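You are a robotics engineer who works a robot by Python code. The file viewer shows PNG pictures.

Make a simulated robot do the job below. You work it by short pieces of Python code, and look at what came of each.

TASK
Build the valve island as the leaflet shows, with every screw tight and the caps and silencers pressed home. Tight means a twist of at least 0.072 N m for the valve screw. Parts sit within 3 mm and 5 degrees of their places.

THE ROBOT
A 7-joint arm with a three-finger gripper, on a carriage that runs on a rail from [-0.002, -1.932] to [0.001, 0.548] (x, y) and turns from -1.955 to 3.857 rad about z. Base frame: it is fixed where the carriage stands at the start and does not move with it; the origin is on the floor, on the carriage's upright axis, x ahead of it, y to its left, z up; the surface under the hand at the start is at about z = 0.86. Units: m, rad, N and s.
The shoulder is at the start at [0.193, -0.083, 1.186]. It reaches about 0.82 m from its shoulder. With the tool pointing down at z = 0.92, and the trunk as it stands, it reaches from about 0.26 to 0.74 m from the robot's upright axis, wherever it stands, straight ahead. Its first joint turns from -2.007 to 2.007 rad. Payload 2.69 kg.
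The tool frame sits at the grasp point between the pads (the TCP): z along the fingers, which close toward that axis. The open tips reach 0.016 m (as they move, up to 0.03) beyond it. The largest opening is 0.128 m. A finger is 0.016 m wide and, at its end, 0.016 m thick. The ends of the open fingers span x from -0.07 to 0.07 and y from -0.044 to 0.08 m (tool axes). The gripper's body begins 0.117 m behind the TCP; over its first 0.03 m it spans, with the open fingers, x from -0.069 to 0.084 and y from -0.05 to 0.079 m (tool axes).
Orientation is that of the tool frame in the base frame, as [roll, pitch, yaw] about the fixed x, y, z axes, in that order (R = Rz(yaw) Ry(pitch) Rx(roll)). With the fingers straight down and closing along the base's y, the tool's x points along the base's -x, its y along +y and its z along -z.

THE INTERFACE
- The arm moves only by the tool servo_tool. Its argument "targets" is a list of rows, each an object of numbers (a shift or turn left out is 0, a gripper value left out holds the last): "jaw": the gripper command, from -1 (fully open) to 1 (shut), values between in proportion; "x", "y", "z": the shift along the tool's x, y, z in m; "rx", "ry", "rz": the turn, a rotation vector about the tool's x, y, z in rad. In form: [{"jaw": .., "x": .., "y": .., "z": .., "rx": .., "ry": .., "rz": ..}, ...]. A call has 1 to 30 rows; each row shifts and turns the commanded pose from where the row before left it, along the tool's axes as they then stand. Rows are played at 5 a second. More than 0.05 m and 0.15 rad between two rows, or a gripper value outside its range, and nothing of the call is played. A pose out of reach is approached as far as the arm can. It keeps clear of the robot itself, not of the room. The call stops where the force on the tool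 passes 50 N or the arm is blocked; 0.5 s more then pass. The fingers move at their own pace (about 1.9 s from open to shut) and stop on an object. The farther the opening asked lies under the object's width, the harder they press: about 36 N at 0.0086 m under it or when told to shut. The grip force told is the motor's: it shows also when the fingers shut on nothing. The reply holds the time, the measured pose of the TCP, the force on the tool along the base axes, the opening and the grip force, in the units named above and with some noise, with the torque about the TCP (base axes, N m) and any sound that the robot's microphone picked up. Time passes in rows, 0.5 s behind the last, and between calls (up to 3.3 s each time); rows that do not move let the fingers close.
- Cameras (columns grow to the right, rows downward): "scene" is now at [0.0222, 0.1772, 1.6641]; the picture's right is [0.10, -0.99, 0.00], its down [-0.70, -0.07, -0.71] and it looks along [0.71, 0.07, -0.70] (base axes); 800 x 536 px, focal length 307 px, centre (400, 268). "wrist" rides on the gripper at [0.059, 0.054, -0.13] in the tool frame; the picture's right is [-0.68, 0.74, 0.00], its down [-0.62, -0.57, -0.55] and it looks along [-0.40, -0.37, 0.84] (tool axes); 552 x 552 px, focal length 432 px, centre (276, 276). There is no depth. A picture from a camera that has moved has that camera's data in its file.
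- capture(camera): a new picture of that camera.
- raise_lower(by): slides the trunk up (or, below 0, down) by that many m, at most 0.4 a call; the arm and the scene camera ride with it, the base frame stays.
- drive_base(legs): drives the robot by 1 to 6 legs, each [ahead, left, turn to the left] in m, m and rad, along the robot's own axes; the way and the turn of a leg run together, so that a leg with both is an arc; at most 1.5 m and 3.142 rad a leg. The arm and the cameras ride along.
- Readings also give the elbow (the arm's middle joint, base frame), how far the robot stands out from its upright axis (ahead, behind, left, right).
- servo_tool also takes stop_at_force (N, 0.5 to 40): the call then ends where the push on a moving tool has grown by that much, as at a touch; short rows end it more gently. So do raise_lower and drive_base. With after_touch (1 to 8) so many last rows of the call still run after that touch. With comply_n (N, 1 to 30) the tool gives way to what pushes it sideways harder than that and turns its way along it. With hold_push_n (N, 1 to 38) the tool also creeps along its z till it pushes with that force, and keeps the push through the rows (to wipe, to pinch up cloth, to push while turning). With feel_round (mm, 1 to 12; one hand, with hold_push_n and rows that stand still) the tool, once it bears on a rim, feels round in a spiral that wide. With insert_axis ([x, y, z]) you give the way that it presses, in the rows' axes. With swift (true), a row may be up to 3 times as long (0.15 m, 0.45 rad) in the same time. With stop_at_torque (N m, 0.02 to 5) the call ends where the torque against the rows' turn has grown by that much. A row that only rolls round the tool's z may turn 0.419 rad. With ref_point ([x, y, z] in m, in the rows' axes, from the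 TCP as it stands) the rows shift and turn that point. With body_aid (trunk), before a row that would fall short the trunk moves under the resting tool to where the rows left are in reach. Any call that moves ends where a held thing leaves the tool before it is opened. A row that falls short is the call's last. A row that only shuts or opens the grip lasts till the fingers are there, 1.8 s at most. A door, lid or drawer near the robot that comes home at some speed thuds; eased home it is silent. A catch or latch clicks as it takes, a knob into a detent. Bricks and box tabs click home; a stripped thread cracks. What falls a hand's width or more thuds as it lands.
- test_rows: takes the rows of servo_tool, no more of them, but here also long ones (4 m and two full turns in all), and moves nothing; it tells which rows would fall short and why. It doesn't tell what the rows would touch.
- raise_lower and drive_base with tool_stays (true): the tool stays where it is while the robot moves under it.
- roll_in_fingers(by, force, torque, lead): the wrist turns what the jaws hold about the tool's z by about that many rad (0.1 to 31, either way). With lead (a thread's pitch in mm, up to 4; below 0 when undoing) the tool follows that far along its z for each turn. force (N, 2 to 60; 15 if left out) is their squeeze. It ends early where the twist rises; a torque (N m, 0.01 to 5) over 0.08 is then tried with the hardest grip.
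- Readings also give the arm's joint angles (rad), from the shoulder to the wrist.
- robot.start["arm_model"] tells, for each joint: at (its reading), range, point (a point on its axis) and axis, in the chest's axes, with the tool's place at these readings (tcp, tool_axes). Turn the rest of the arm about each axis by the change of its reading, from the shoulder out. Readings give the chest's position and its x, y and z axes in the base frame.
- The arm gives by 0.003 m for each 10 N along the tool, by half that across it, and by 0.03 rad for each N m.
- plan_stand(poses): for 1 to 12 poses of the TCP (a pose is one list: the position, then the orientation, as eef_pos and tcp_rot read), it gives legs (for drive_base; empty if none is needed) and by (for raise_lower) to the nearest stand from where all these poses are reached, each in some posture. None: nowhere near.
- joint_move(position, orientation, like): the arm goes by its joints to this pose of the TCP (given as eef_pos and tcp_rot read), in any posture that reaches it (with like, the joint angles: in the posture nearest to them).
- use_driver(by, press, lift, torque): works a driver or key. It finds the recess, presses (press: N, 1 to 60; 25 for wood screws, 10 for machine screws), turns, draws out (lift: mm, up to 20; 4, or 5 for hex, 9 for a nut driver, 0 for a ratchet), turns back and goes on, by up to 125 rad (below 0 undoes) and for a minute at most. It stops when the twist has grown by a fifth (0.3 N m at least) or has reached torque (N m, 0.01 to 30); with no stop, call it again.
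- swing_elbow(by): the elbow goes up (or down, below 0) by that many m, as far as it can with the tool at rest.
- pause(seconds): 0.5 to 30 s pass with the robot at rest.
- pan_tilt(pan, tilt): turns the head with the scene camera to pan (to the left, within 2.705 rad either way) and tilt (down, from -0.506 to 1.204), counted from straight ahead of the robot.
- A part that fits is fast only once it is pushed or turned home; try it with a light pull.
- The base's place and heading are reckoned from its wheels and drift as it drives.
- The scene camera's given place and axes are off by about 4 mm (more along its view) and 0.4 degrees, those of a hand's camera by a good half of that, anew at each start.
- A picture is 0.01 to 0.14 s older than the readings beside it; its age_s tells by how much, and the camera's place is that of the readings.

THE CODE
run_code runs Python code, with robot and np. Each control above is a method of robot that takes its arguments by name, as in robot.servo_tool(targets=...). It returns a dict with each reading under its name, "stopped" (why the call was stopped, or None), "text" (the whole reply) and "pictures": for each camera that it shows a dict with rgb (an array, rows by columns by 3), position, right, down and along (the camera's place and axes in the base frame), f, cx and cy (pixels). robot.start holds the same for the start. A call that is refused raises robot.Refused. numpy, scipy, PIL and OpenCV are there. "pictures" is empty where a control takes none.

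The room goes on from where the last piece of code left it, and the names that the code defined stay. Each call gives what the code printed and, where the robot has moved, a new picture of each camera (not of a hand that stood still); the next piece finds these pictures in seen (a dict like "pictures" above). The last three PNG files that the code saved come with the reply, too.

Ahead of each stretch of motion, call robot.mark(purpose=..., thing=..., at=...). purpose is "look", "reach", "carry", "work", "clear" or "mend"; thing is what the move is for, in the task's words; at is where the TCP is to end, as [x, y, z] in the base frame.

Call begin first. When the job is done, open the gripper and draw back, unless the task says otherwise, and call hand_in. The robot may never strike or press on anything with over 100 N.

Request:
begin()

```text
The code runs in /workdir/runs/start0.
clock: 0.0
eef_pos: [0.4937, -0.2376, 1.1902]
tcp_rot: [-3.142, 0.001, 3.141]
wrist_force: [0.1, -0.6, 0.0]
torque: [0.0, 0.04, -0.03]
gripper_width: 0.128
grasp_force: 0.1
joint angles: [0.555, -0.08, 0.239, 1.511, -0.503, 1.667, -0.977]
elbow: [0.2801, -0.127, 1.4788]
trunk travel left (down, up): [-0.823, 0.167]
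robot x, y, heading: [-0.0007, -0.0028, -0.002]
stands out: [0.574, 0.218, 0.758, 2.142]
chest position: [0.0, -0.0006, 1.2047]
chest axes: [[1.0, 0.0, 0.0], [0.0, 1.0, 0.0], [0.0, 0.0, 1.0]]
head pan, tilt: [0.103, 0.777]
at 0 s; pictures: scene, wrist
```

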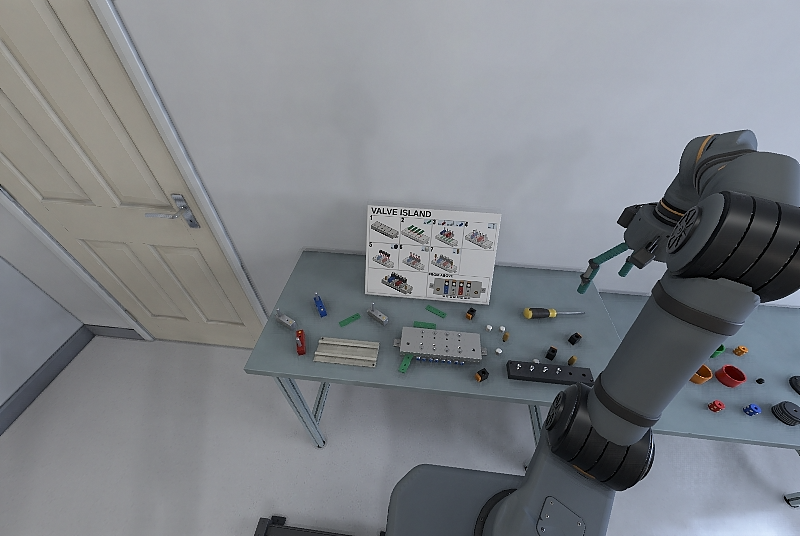

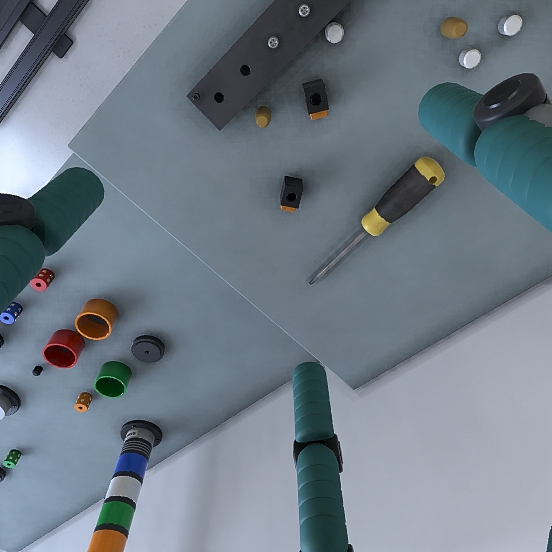

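```python
from PIL import Image
import cv2, json
print(robot.start.keys())
for k,v in robot.start.items():
    if k not in('pictures','text'): print(k, v)
for c,p in robot.start['pictures'].items():
    print(c,{k:v for k,v in p.items() if k!='rgb'})
def crop(p,x0,y0,x1,y1,s,name):
    im=Image.fromarray(p['rgb'][y0:y1,x0:x1]).resize(((x1-x0)*s,(y1-y0)*s),Image.LANCZOS); im.save(name)
S0=robot.start['pictures']['scene']; W0=robot.start['pictures']['wrist']
crop(S0,355,195,515,315,8,'a.png')
crop(S0,255,280,615,400,4,'b.png')
```

```text
dict_keys(['stopped', 'text', 'clock', 'eef_pos', 'tcp_rot', 'wrist_force', 'torque', 'gripper_width', 'grasp_force', 'joint angles', 'elbow', 'trunk travel left (down, up)', 'robot x, y, heading', 'stands out', 'chest position', 'chest axes', 'head pan, tilt', 'pictures', 'arm_model'])
stopped None
clock 0.0
eef_pos [0.4937, -0.2376, 1.1902]
tcp_rot [-3.142, 0.001, 3.141]
wrist_force [0.1, -0.6, 0.0]
torque [0.0, 0.04, -0.03]
gripper_width 0.128
grasp_force 0.1
joint angles [0.555, -0.08, 0.239, 1.511, -0.503, 1.667, -0.977]
elbow [0.2801, -0.127, 1.4788]
trunk travel left (down, up) [-0.823, 0.167]
robot x, y, heading [-0.0007, -0.0028, -0.002]
stands out [0.574, 0.218, 0.758, 2.142]
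chest position [0.0, -0.0006, 1.2047]
chest axes [[1.0, 0.0, 0.0], [0.0, 1.0, 0.0], [0.0, 0.0, 1.0]]
head pan, tilt [0.103, 0.777]
arm_model {'at': [0.55536, -0.08063, 0.23876, 1.51128, -0.50318, 1.66644, -0.97791], 'range': [[-1.95477, 1.95477], [-2.35619, 2.35619], [-0.31416, 2.70526], [0.03491, 2.56563], [-2.86234, 2.86234], [-2.86234, 2.86234], [-3.00197, 3.00197]], 'point': [[0.06, 0.0, -0.1], [0.1934, -0.0828, -0.02], [0.1934, -0.0828, 0.0], [0.2842, -0.1294, 0.2707], [0.355, -0.1658, 0.292], [0.4938, -0.2371, 0.2637], [0.4938, -0.2371, 0.1937]], 'axis': [[0.0, 0.0, -1.0], [0.0, 0.0, -1.0], [0.4571, 0.8894, 0.0], [0.4571, 0.8894, 0.0], [0.8751, -0.4498, -0.1784], [0.7182, 0.4838, -0.5001], [0.0001, 0.0, -1.0]], 'slides': [False, False, False, False, False, False, False], 'tcp': [0.4938, -0.2371, -0.0163], 'tool_axes': [[-1.0, 0.0, -0.0001], [0.0, 1.0, 0.0], [0.0001, 0.0, -1.0]]}
scene {'position': array([0.0222, 0.1772, 1.6641]), 'right': array([ 0.1031, -0.9947,  0.    ]), 'down': array([-0.6968, -0.0722, -0.7136]), 'along': array([ 0.7098,  0.0735, -0.7006]), 'f': 306.8, 'cx': 400.0, 'cy': 268.0, 'age_s': 0.092}
wrist {'position': array([ 0.4358, -0.1838,  1.3194]), 'right': array([ 6.764e-01,  7.364e-01, -1.000e-04]), 'down': array([ 0.6154, -0.5651,  0.5496]), 'along': array([ 0.4047, -0.3718, -0.8354]), 'f': 432.0, 'cx': 276.0, 'cy': 276.0, 'age_s': 0.114}
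at 0 s; pictures: a.png, b.png
```

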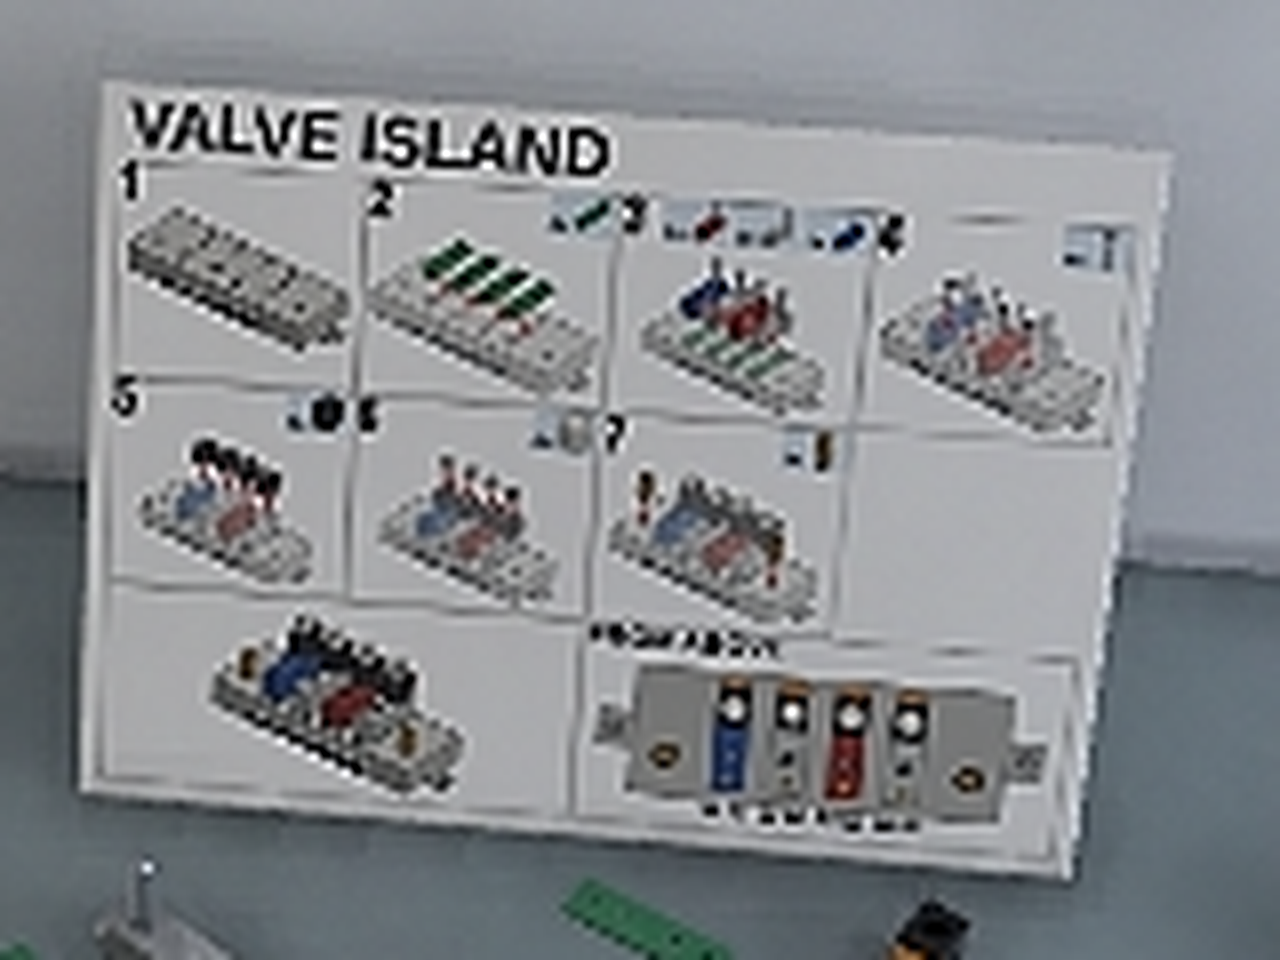

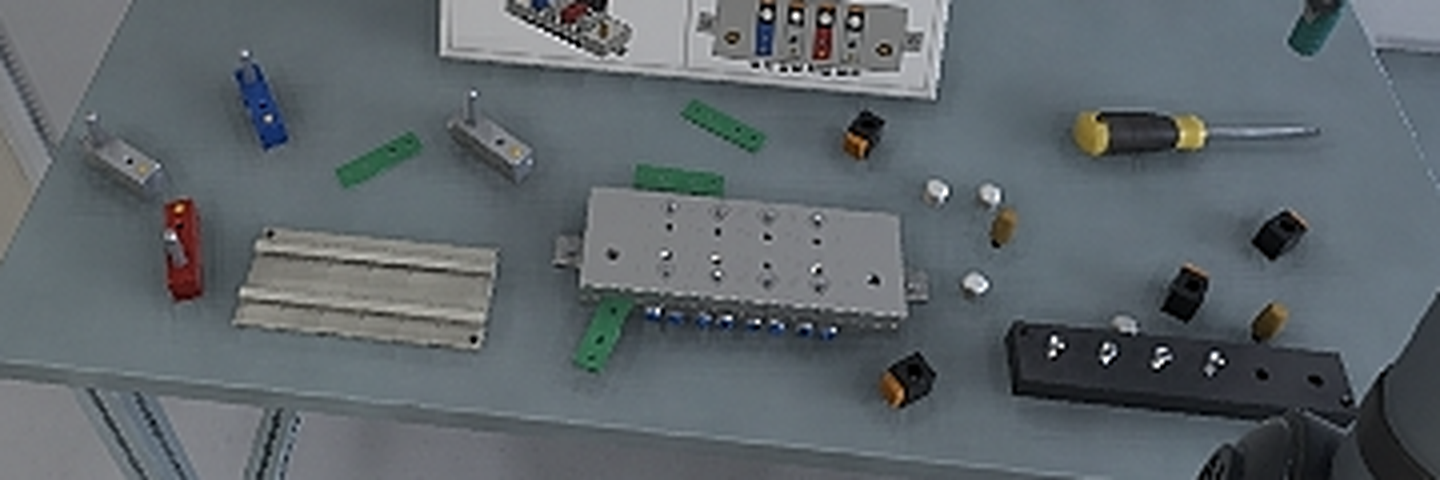

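```python
from scipy.spatial.transform import Rotation as Rot
np.set_printoptions(precision=4,suppress=True,linewidth=150)
def ray(p,u,v):
    d=np.array(p['along'])+np.array(p['right'])*(u-p['cx'])/p['f']+np.array(p['down'])*(v-p['cy'])/p['f']
    return np.array(p['position']),d/np.linalg.norm(d)
def onz(p,u,v,z):
    o,d=ray(p,u,v); return o+d*(z-o[2])/d[2]
def proj(p,P):
    q=np.asarray(P,float)-np.array(p['position']); a=q@np.array(p['along'])
    return np.stack([p['cx']+p['f']*(q@np.array(p['right']))/a,p['cy']+p['f']*(q@np.array(p['down']))/a],-1)
def tri(obs):
    A=np.zeros((3,3));b=np.zeros(3);L=[]
    for p,u,v in obs:
        o,d=ray(p,u,v);M=np.eye(3)-np.outer(d,d);A+=M;b+=M@o;L.append((o,M))
    X=np.linalg.solve(A,b); return X,[round(float(np.linalg.norm(M@(X-o))),5) for o,M in L]
def b2(u,v): return 255+u/4,280+v/4
for n,(u,v),z in [('valveG1',(130,165),.88),('blue',(262,105),.88),('red',(185,250),.88),('valveG2',(495,145),.88),('g1',(380,160),.86),('g2',(680,180),.86),('g3',(722,125),.86),('g4',(603,335),.86),('manTL',(595,188),.89),('manTR',(900,213),.89),('manBL',(580,288),.89),('manBR',(905,315),.89),('beigeTL',(262,228),.87),('beigeBR',(483,348),.86),('leafBL',(440,55),.86),('leafBR',(938,98),.86),('drvH',(1075,132),.872),('drvT',(1320,132),.865),('scr1',(1055,345),.89),('scr4',(1215,362),.89)]:
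    print(n,onz(S0,*b2(u,v),z))
for n,(u,v) in dict(TL=(303,250),BL=(244,369),TR=(590,275)).items(): print(n,onz(S0,u,v,.86))
print(tri([(S0,*b2(1320,132)),(W0,309,283)]),tri([(S0,*b2(1215,362)),(W0,273,42)]),tri([(S0,*b2(937,188)),(W0,512,24)]))
def avg(cam,n=6):
    ims=[robot.capture(camera=cam) for i in range(n)]
    p=dict(ims[-1]['pictures'][cam]); p['rgb']=np.mean([i['pictures'][cam]['rgb'].astype(float) for i in ims],0).round().astype(np.uint8)
    return p,ims[-1]
S1,r=avg('scene',6); print(r['text'])
crop(S1,355,195,515,315,8,'a.png')
crop(W0,150,0,552,300,3,'b.png')
```

```text
valveG1 [0.5463 0.5821 0.88  ]
blue [0.6143 0.4972 0.88  ]
red [0.4775 0.5147 0.88  ]
valveG2 [0.5943 0.3036 0.88  ]
g1 [0.5849 0.3958 0.86  ]
g2 [0.5904 0.157  0.86  ]
g3 [0.648  0.1252 0.86  ]
g4 [0.4527 0.2054 0.86  ]
manTL [0.5554 0.221  0.89  ]
manTR [ 0.5567 -0.0056  0.89  ]
manBL [0.4706 0.2236 0.89  ]
manBR [ 0.4731 -0.0022  0.89  ]
beigeTL [0.5076 0.4677 0.87  ]
beigeBR [0.4341 0.2885 0.86  ]
leafBL [0.6984 0.3685 0.86  ]
leafBR [ 0.6947 -0.0534  0.86  ]
drvH [ 0.6608 -0.1556  0.872 ]
drvT [ 0.6868 -0.3556  0.865 ]
scr1 [ 0.4609 -0.1016  0.89  ]
scr4 [ 0.4594 -0.2064  0.89  ]
TL [0.8987 0.656  0.86  ]
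BL [0.3901 0.6547 0.86  ]
TR [ 0.8721 -0.4332  0.86  ]
(array([ 0.7053, -0.3709,  0.8424]), [0.00044, 0.00044]) (array([ 0.4621, -0.2102,  0.884 ]), [0.00107, 0.00107]) (array([ 0.5994, -0.042 ,  0.8652]), [0.00045, 0.00045])
taken
at 0 s; pictures: a.png, b.png
```

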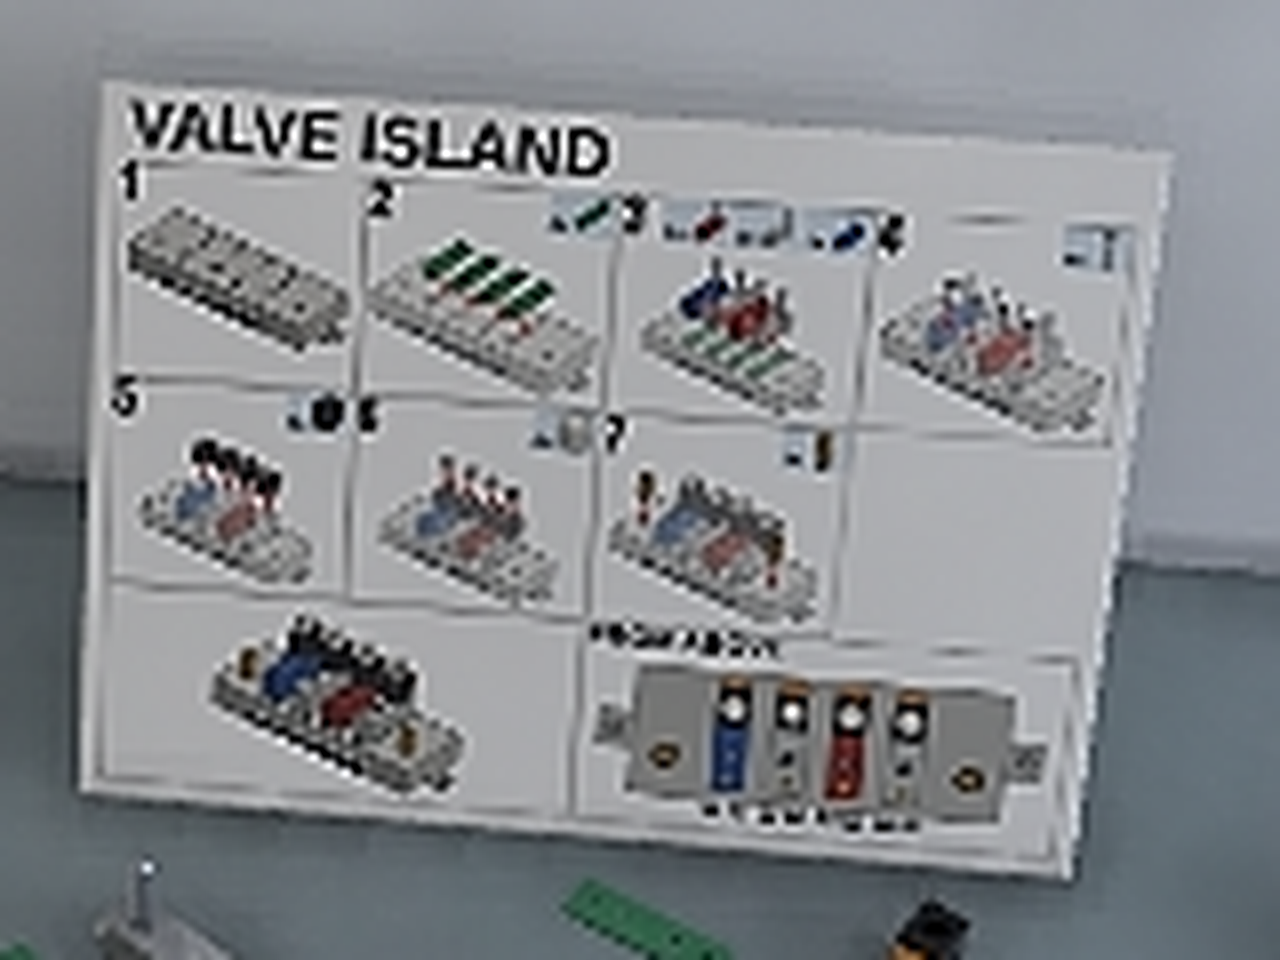

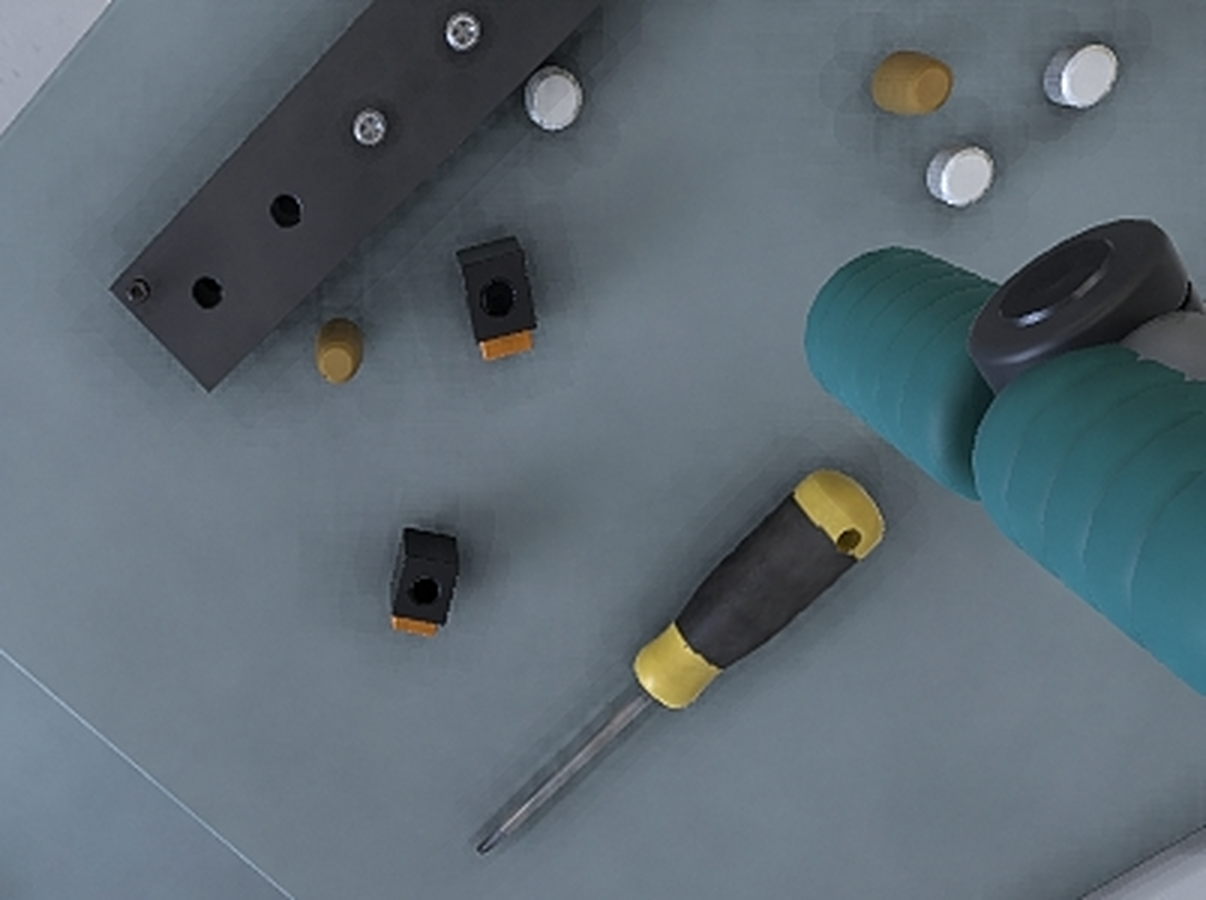

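```python
from scipy.optimize import least_squares
from scipy.interpolate import CubicSpline, PchipInterpolator
print(r.keys())
# leaflet pose
px=np.array([[355+103/8,195+80/8],[355+1172/8,195+152/8],[355+1070/8,195+880/8],[355+80/8,195+792/8]])-0.5
def lf(a):
    x,y,t,w,h=a; z=0.85
    P=np.array([[x+h*np.cos(t),y+w/2,z+h*np.sin(t)],[x+h*np.cos(t),y-w/2,z+h*np.sin(t)],[x,y-w/2,z],[x,y+w/2,z]]); return P
s=least_squares(lambda a:(proj(S0,lf(a))-px).ravel(),[.7,.15,1.,.42,.3]); print(s.x,s.cost,lf(s.x))
R0=np.diag([-1.,1,-1])
def Rz(a): return Rot.from_euler('z',a,degrees=True).as_matrix()
def Ry(a): return Rot.from_euler('y',a,degrees=True).as_matrix()
def Rx(a): return Rot.from_euler('x',a,degrees=True).as_matrix()
def RD(psi): return Rz(psi)@R0
class St: pass
st=St(); st.r=robot.start; st.jaw=-1.; st.log=[]
def upd(r):
    if 'eef_pos' in r: st.r=r; st.log.append({k:v for k,v in r.items() if k!='pictures'})
    return r
def pose(r=None):
    r=r or st.r
    return np.array(r['eef_pos'],float),Rot.from_euler('xyz',r['tcp_rot']).as_matrix()
def psi_of(R):
    M=R@R0.T; return np.degrees(np.arctan2(M[1,0]-M[0,1],M[0,0]+M[1,1]))
def rep(r=None,tag=''):
    r=r or st.r; p,R=pose(r)
    print(tag,'t',r['clock'],'p',p,'psi %.2f'%psi_of(R),'z',R[:,2],'F',r['wrist_force'],'T',r['torque'],'w',r['gripper_width'],'g',r['grasp_force'],'q',r['joint angles'],'STOP' if r['stopped'] else '',r['stopped'] or '')
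def rows_from(poses,start,jaws=None):
    p,R=start; rows=[]
    for i,(p2,R2) in enumerate(poses):
        d=R.T@(p2-p); w=Rot.from_matrix(R.T@R2).as_rotvec()
        row=dict(x=float(d[0]),y=float(d[1]),z=float(d[2]),rx=float(w[0]),ry=float(w[1]),rz=float(w[2]))
        if jaws is not None and jaws[i] is not None: row['jaw']=float(jaws[i])
        rows.append(row); p,R=p2,R2
    return rows
AM=robot.start['arm_model']
def fk(q):
    R=np.eye(3);t=np.zeros(3);pts=[]
    for i in range(7):
        a=np.array(AM['axis'][i]);a=a/np.linalg.norm(a);c=np.array(AM['point'][i])
        pts.append(R@c+t)
        Ri=Rot.from_rotvec(a*(q[i]-AM['at'][i])).as_matrix()
        t=R@(c-Ri@c)+t;R=R@Ri
    return R@np.array(AM['tcp'])+t,R@np.array(AM['tool_axes']).T,pts
p0,Ra=pose()
CAMP=Ra.T@(W0['position']-p0); CAMR=Ra.T@np.array([W0['right'],W0['down'],W0['along']]).T
print(CAMP,CAMR)
def vcam(p,R):
    M=R@CAMR; return dict(position=p+R@CAMP,right=M[:,0],down=M[:,1],along=M[:,2],f=432.,cx=276.,cy=276.)
Rl=Ry(-22)@RD(42.6)
for pl in ([.55,.157,1.13],[.57,.157,1.12],[.55,.157,1.10]):
    print(pl,proj(vcam(np.array(pl),Rl),lf(s.x)))
print(robot.plan_stand(poses=[[.55,.59,.87,np.pi,0,np.pi],[.62,.5,.87,np.pi,0,np.pi],[.52,.05,.9,np.pi,0,np.pi],[.66,.12,.87,np.pi,0,np.pi]]))
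```

```text
dict_keys(['stopped', 'text', 'taken', 'pictures'])
[0.7052 0.1588 1.049  0.4246 0.3048] 0.9770907333788735 [[ 0.8571  0.3711  1.1142]
 [ 0.8571 -0.0535  1.1142]
 [ 0.7052 -0.0535  0.85  ]
 [ 0.7052  0.3711  0.85  ]]
[ 0.0578  0.0538 -0.1292] [[-0.676  -0.6163 -0.4041]
 [ 0.7368 -0.5645 -0.3719]
 [ 0.0011 -0.5492  0.8357]]
[0.55, 0.157, 1.13] [[499.4109 440.4737]
 [ 55.1812 439.7169]
 [ 68.4659 130.9202]
 [486.9144 131.5614]]
[0.57, 0.157, 1.12] [[512.0672 446.298 ]
 [ 42.6727 445.4967]
 [ 57.4283 119.9252]
 [498.1323 120.5979]]
[0.55, 0.157, 1.1] [[509.0016 474.4965]
 [ 45.6113 473.6982]
 [ 60.0121 150.3364]
 [495.4194 151.0084]]
{'stopped': None, 'text': 'legs: [[0.0004, 0.3741, 0.0], [0.0, 0.0, 0.262]]\nby: 0.0', 'legs': [[0.0004, 0.3741, 0.0], [0.0, 0.0, 0.262]], 'by': 0.0, 'pictures': {}}
at 0 s; pictures: scene, wrist
```

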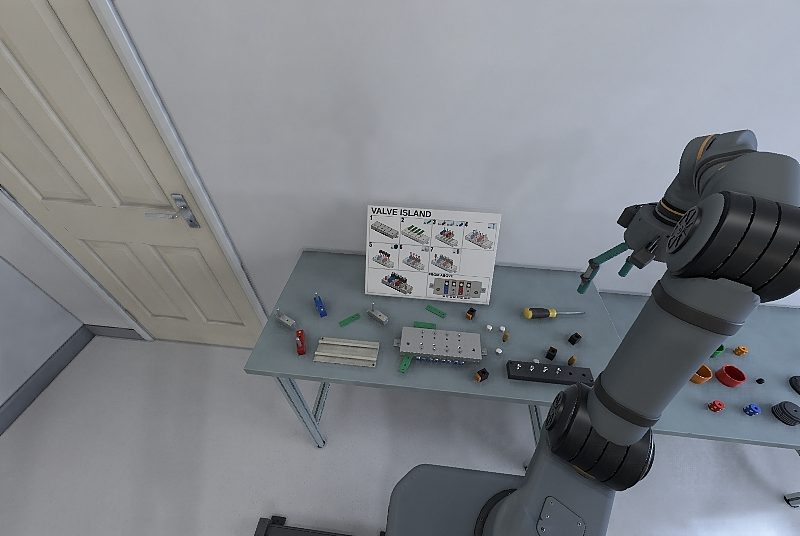

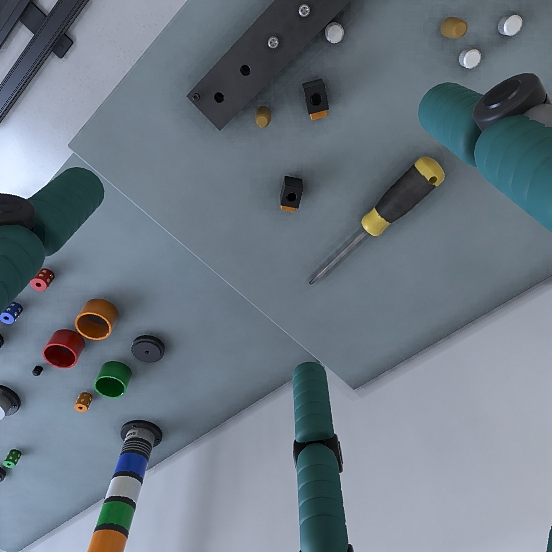

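```python
from scipy.spatial.transform import Slerp
def plan(wps,start=None,v=0.04,w=0.135,rad=0.03,acc=2.0,endslow=1.0):
    """wps: list of (pos,R[,jaw]); rounded polyline with eased ends -> poses,jaws"""
    start=start or pose()
    P=[start[0]]+[np.array(a[0],float) for a in wps]; Rs=[start[1]]+[a[1] for a in wps]
    J=[st.jaw]
    for a in wps: J.append(a[2] if len(a)>2 and a[2] is not None else J[-1])
    n=len(P); sl=Slerp(np.arange(n),Rot.from_matrix(np.array(Rs)))
    def lin(u):
        i=min(int(u),n-2); f=u-i; return P[i]*(1-f)+P[i+1]*f
    L=[np.linalg.norm(P[i+1]-P[i]) for i in range(n-1)]
    U=np.linspace(0,n-1,200*(n-1)+1); X=np.array([lin(u) for u in U])
    for i in range(1,n-1):
        r_=min(rad,0.5*L[i-1],0.5*L[i])
        if r_<1e-4: continue
        a=i-r_/L[i-1]; b=i+r_/L[i]; A=lin(a);B=lin(b)
        m=(U>a)&(U<b); t=np.where(U[m]<i,0.5*(U[m]-a)/(i-a),0.5+0.5*(U[m]-i)/(b-i))[:,None]
        X[m]=(1-t)**2*A+2*t*(1-t)*P[i]+t**2*B
    RR=sl(U); dr=(RR[:-1].inv()*RR[1:]).magnitude(); dp=np.linalg.norm(np.diff(X,axis=0),axis=1)
    c=np.concatenate([[0],np.cumsum(np.maximum(np.maximum(dp/v,dr/w),1e-7))]); C=c[-1]
    ta=acc; tb=acc*endslow
    if C<(ta+tb)/2: k=np.sqrt(C/((ta+tb)/2)); T=(ta+tb)*k
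    else: T=C+(ta+tb)/2
    N=max(int(np.ceil(T)),1); tt=np.linspace(0,T,2001)
    vel=np.minimum(np.minimum(tt/ta,(T-tt)/tb),1); s=np.concatenate([[0],np.cumsum((vel[1:]+vel[:-1])/2)]); s*=C/s[-1]
    sk=np.interp(np.arange(1,N+1)*T/N,tt,s); uk=np.clip(np.interp(sk,c,U),0,n-1)
    poses=[(np.array([np.interp(u,U,X[:,j]) for j in range(3)]),sl([u]).as_matrix()[0]) for u in uk]
    jaws=[float(np.interp(u,np.arange(n),J)) for u in uk]
    return poses,jaws
def go(wps,start=None,hold=0,test=False,quiet=False,v=0.04,w=0.135,rad=0.03,acc=2.0,endslow=1.0,**kw):
    start=start or pose()
    poses,jaws=plan(wps,start,v,w,rad,acc,endslow)
    usej=any(len(a)>2 and a[2] is not None for a in wps)
    rows=rows_from(poses,start,jaws if usej else None)+[dict(x=0.)]*hold
    if test: 
        t=robot.test_rows(targets=rows[:30]); print(len(rows),t['text']); return t
    while rows:
        r=upd(robot.servo_tool(targets=rows[:30],**kw)); rows=rows[30:]
        if r['stopped']: break
    if usej: st.jaw=jaws[-1]
    st.cmd=poses[-1]
    if not quiet: rep(r)
    return r
PICS={}
def snap(name,cam='wrist',n=3):
    p,_=avg(cam,n); p['tcp']=pose(); p['w']=st.r['gripper_width']; PICS[name]=p; return p
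def save(p,name,s=2,rot=0,box=None):
    a=p['rgb'] if box is None else p['rgb'][box[1]:box[3],box[0]:box[2]]
    im=Image.fromarray(a).resize((int(a.shape[1]*s),int(a.shape[0]*s)),Image.LANCZOS)
    if rot: im=im.rotate(rot)
    im.save(name)
robot.mark(purpose='look',thing='leaflet',at=[.56,.157,1.125])
r=upd(robot.drive_base(legs=[[0,0.28,0]])); rep(r); print(r['text'])
snap('w1'); snap('s2','scene')
go([([.56,.157,1.125],Rl)])
print(st.r['text'])
p=snap('leaf1',n=5); save(p,'a.png',2.5,180); save(PICS['w1'],'b.png',2)
```

```text
t 2.3 p [0.4961 0.0419 1.189 ] psi 0.32 z [ 0.     -0.0006 -1.    ] F [-1.2, 0.4, -0.1] T [-0.04, -0.01, 0.02] w 0.128 g 0.2 q [0.555, -0.08, 0.239, 1.511, -0.503, 1.667, -0.977]  
clock: 2.3
eef_pos: [0.4961, 0.0419, 1.189]
tcp_rot: [-3.141, 0.0, -3.136]
wrist_force: [-1.2, 0.4, -0.1]
torque: [-0.04, -0.01, 0.02]
gripper_width: 0.128
grasp_force: 0.2
joint angles: [0.555, -0.08, 0.239, 1.511, -0.503, 1.667, -0.977]
elbow: [0.2825, 0.1486, 1.4767]
trunk travel left (down, up): [-0.823, 0.167]
robot x, y, heading: [-0.0002, 0.2768, 0.006]
stands out: [0.574, 0.219, 0.481, 2.42]
chest position: [-0.0008, 0.2794, 1.2056]
chest axes: [[1.0, 0.0032, 0.0], [-0.0032, 1.0, -0.0007], [0.0, 0.0007, 1.0]]
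head pan, tilt: [0.103, 0.777]
 t 4.5 p [0.5598 0.1575 1.1264] psi 42.48 z [ 0.3722 -0.0015 -0.9282] F [0.3, 0.4, -0.4] T [-0.01, -0.01, 0.0] w 0.128 g 0.1 q [0.494, -0.311, 0.049, 2.131, -0.056, 0.682, -1.185]  
clock: 4.5
eef_pos: [0.5598, 0.1575, 1.1264]
tcp_rot: [-2.876, 0.277, -2.363]
wrist_force: [0.3, 0.4, -0.4]
torque: [-0.01, -0.01, 0.0]
gripper_width: 0.128
grasp_force: 0.1
joint angles: [0.494, -0.311, 0.049, 2.131, -0.056, 0.682, -1.185]
elbow: [0.2455, 0.1958, 1.4905]
joints allow a turn about the tool's z of: [4.712, -2.094]
trunk travel left (down, up): [-0.823, 0.167]
robot x, y, heading: [-0.0002, 0.2772, 0.006]
stands out: [0.638, 0.219, 0.48, 2.421]
chest position: [-0.0007, 0.2791, 1.2056]
chest axes: [[1.0, 0.0031, 0.0], [-0.0031, 1.0, -0.0001], [0.0, 0.0001, 1.0]]
head pan, tilt: [0.103, 0.777]
at 5 s; pictures: scene, wrist, a.png, b.png
```

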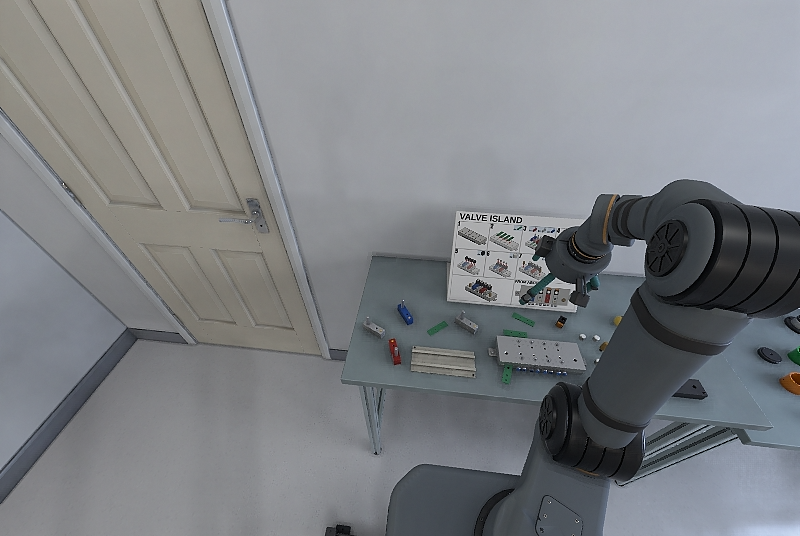

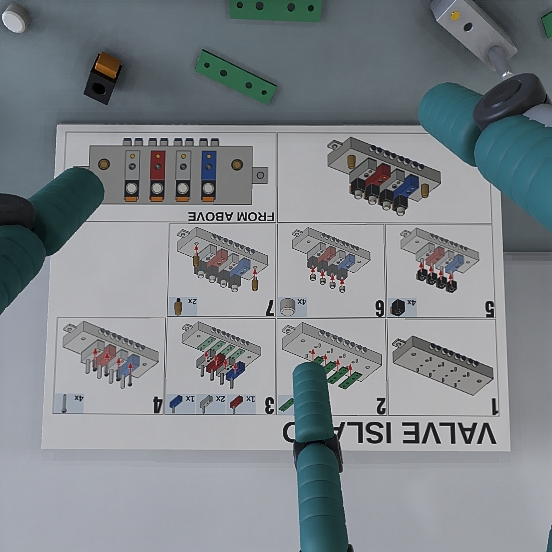

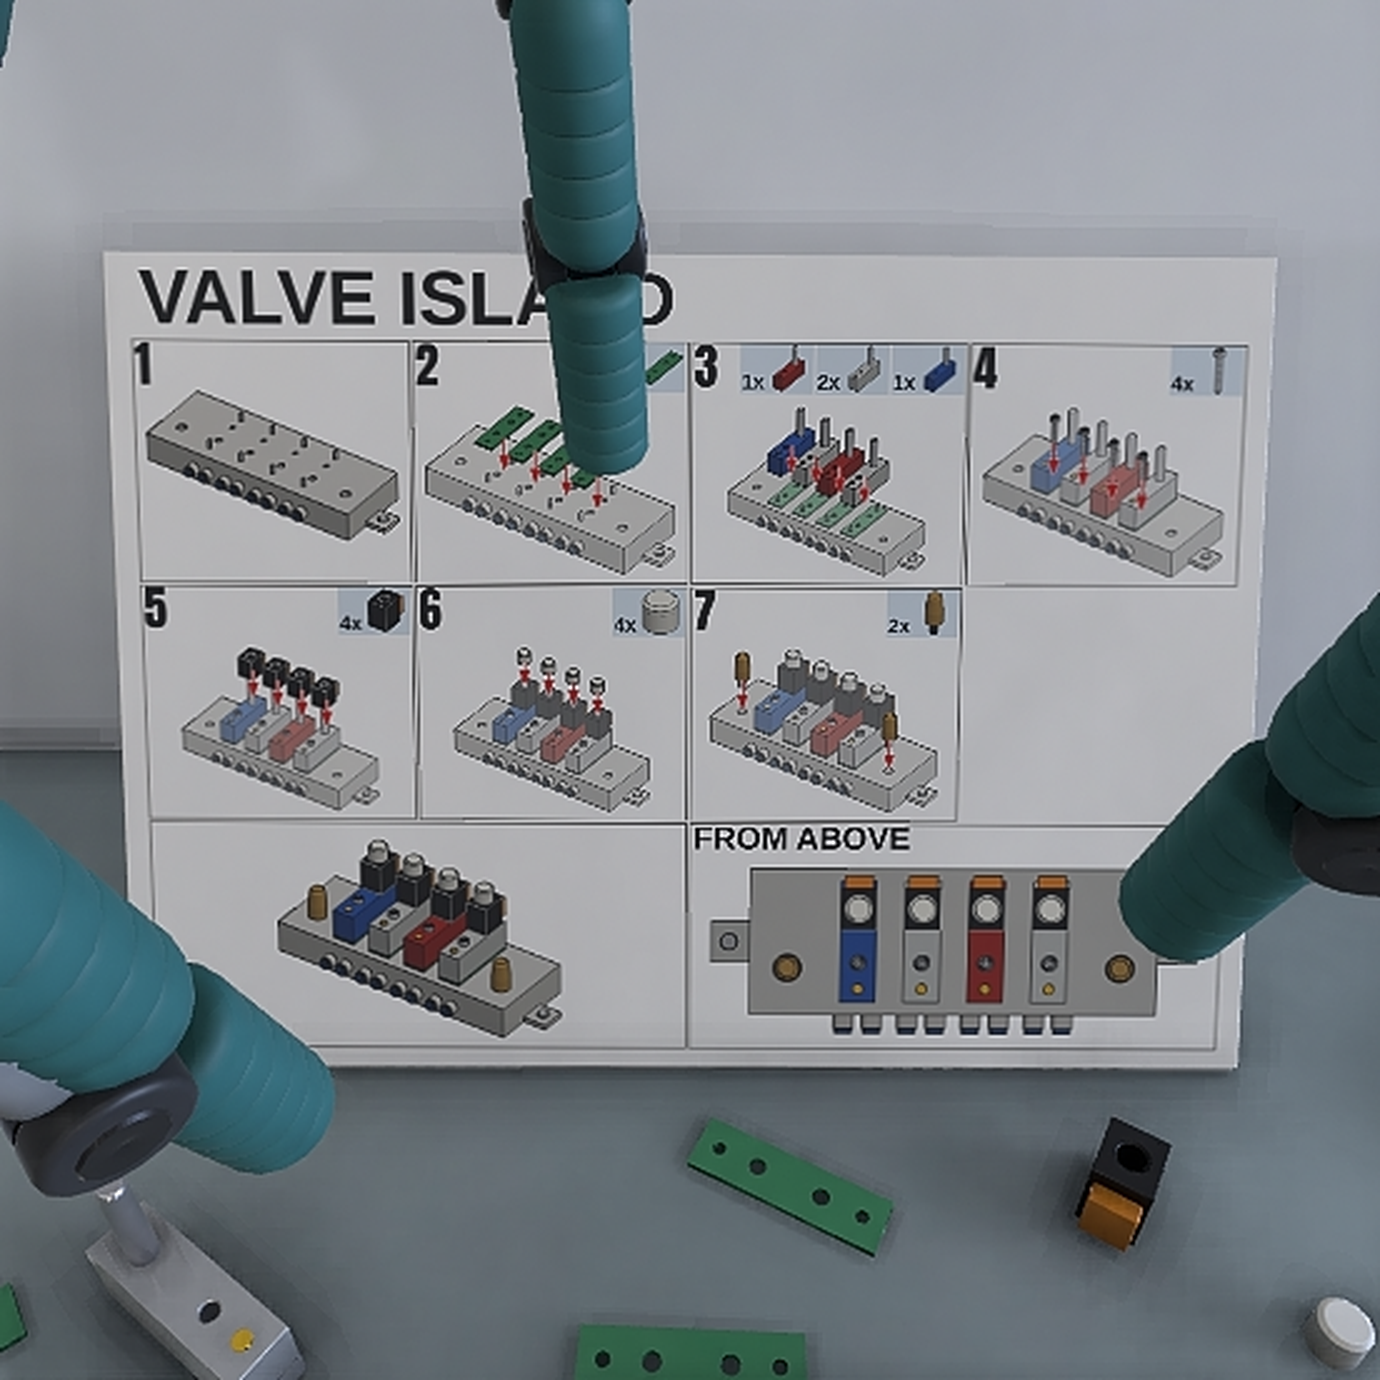

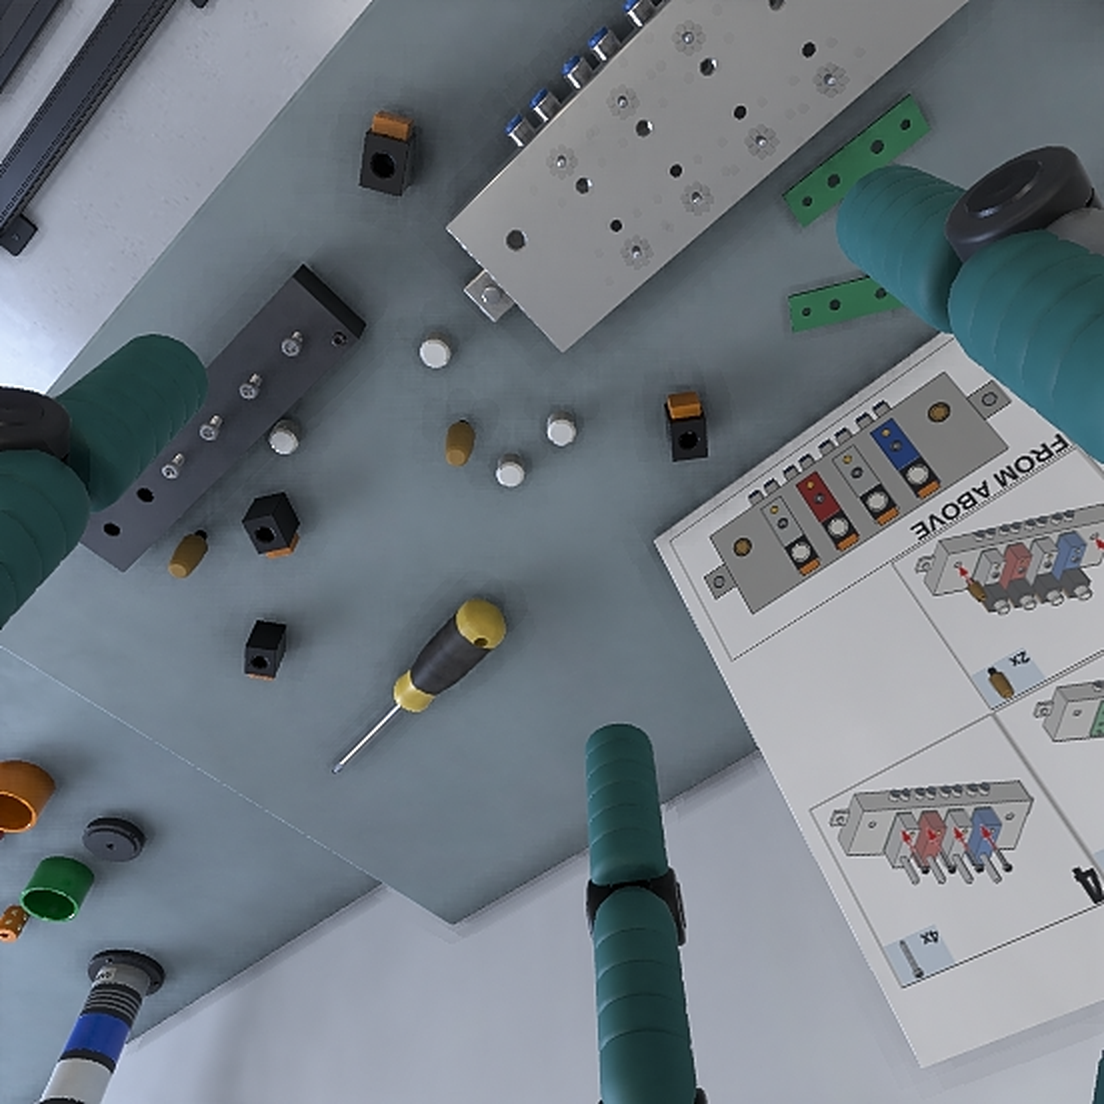

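```python
p=PICS['leaf1']
save(p,'a.png',6,180,(45,310,285,420)); save(p,'b.png',6,180,(60,125,280,230)); save(p,'c.png',6,180,(275,125,500,420))
```

```text
at 5 s; pictures: a.png, b.png, c.png
```

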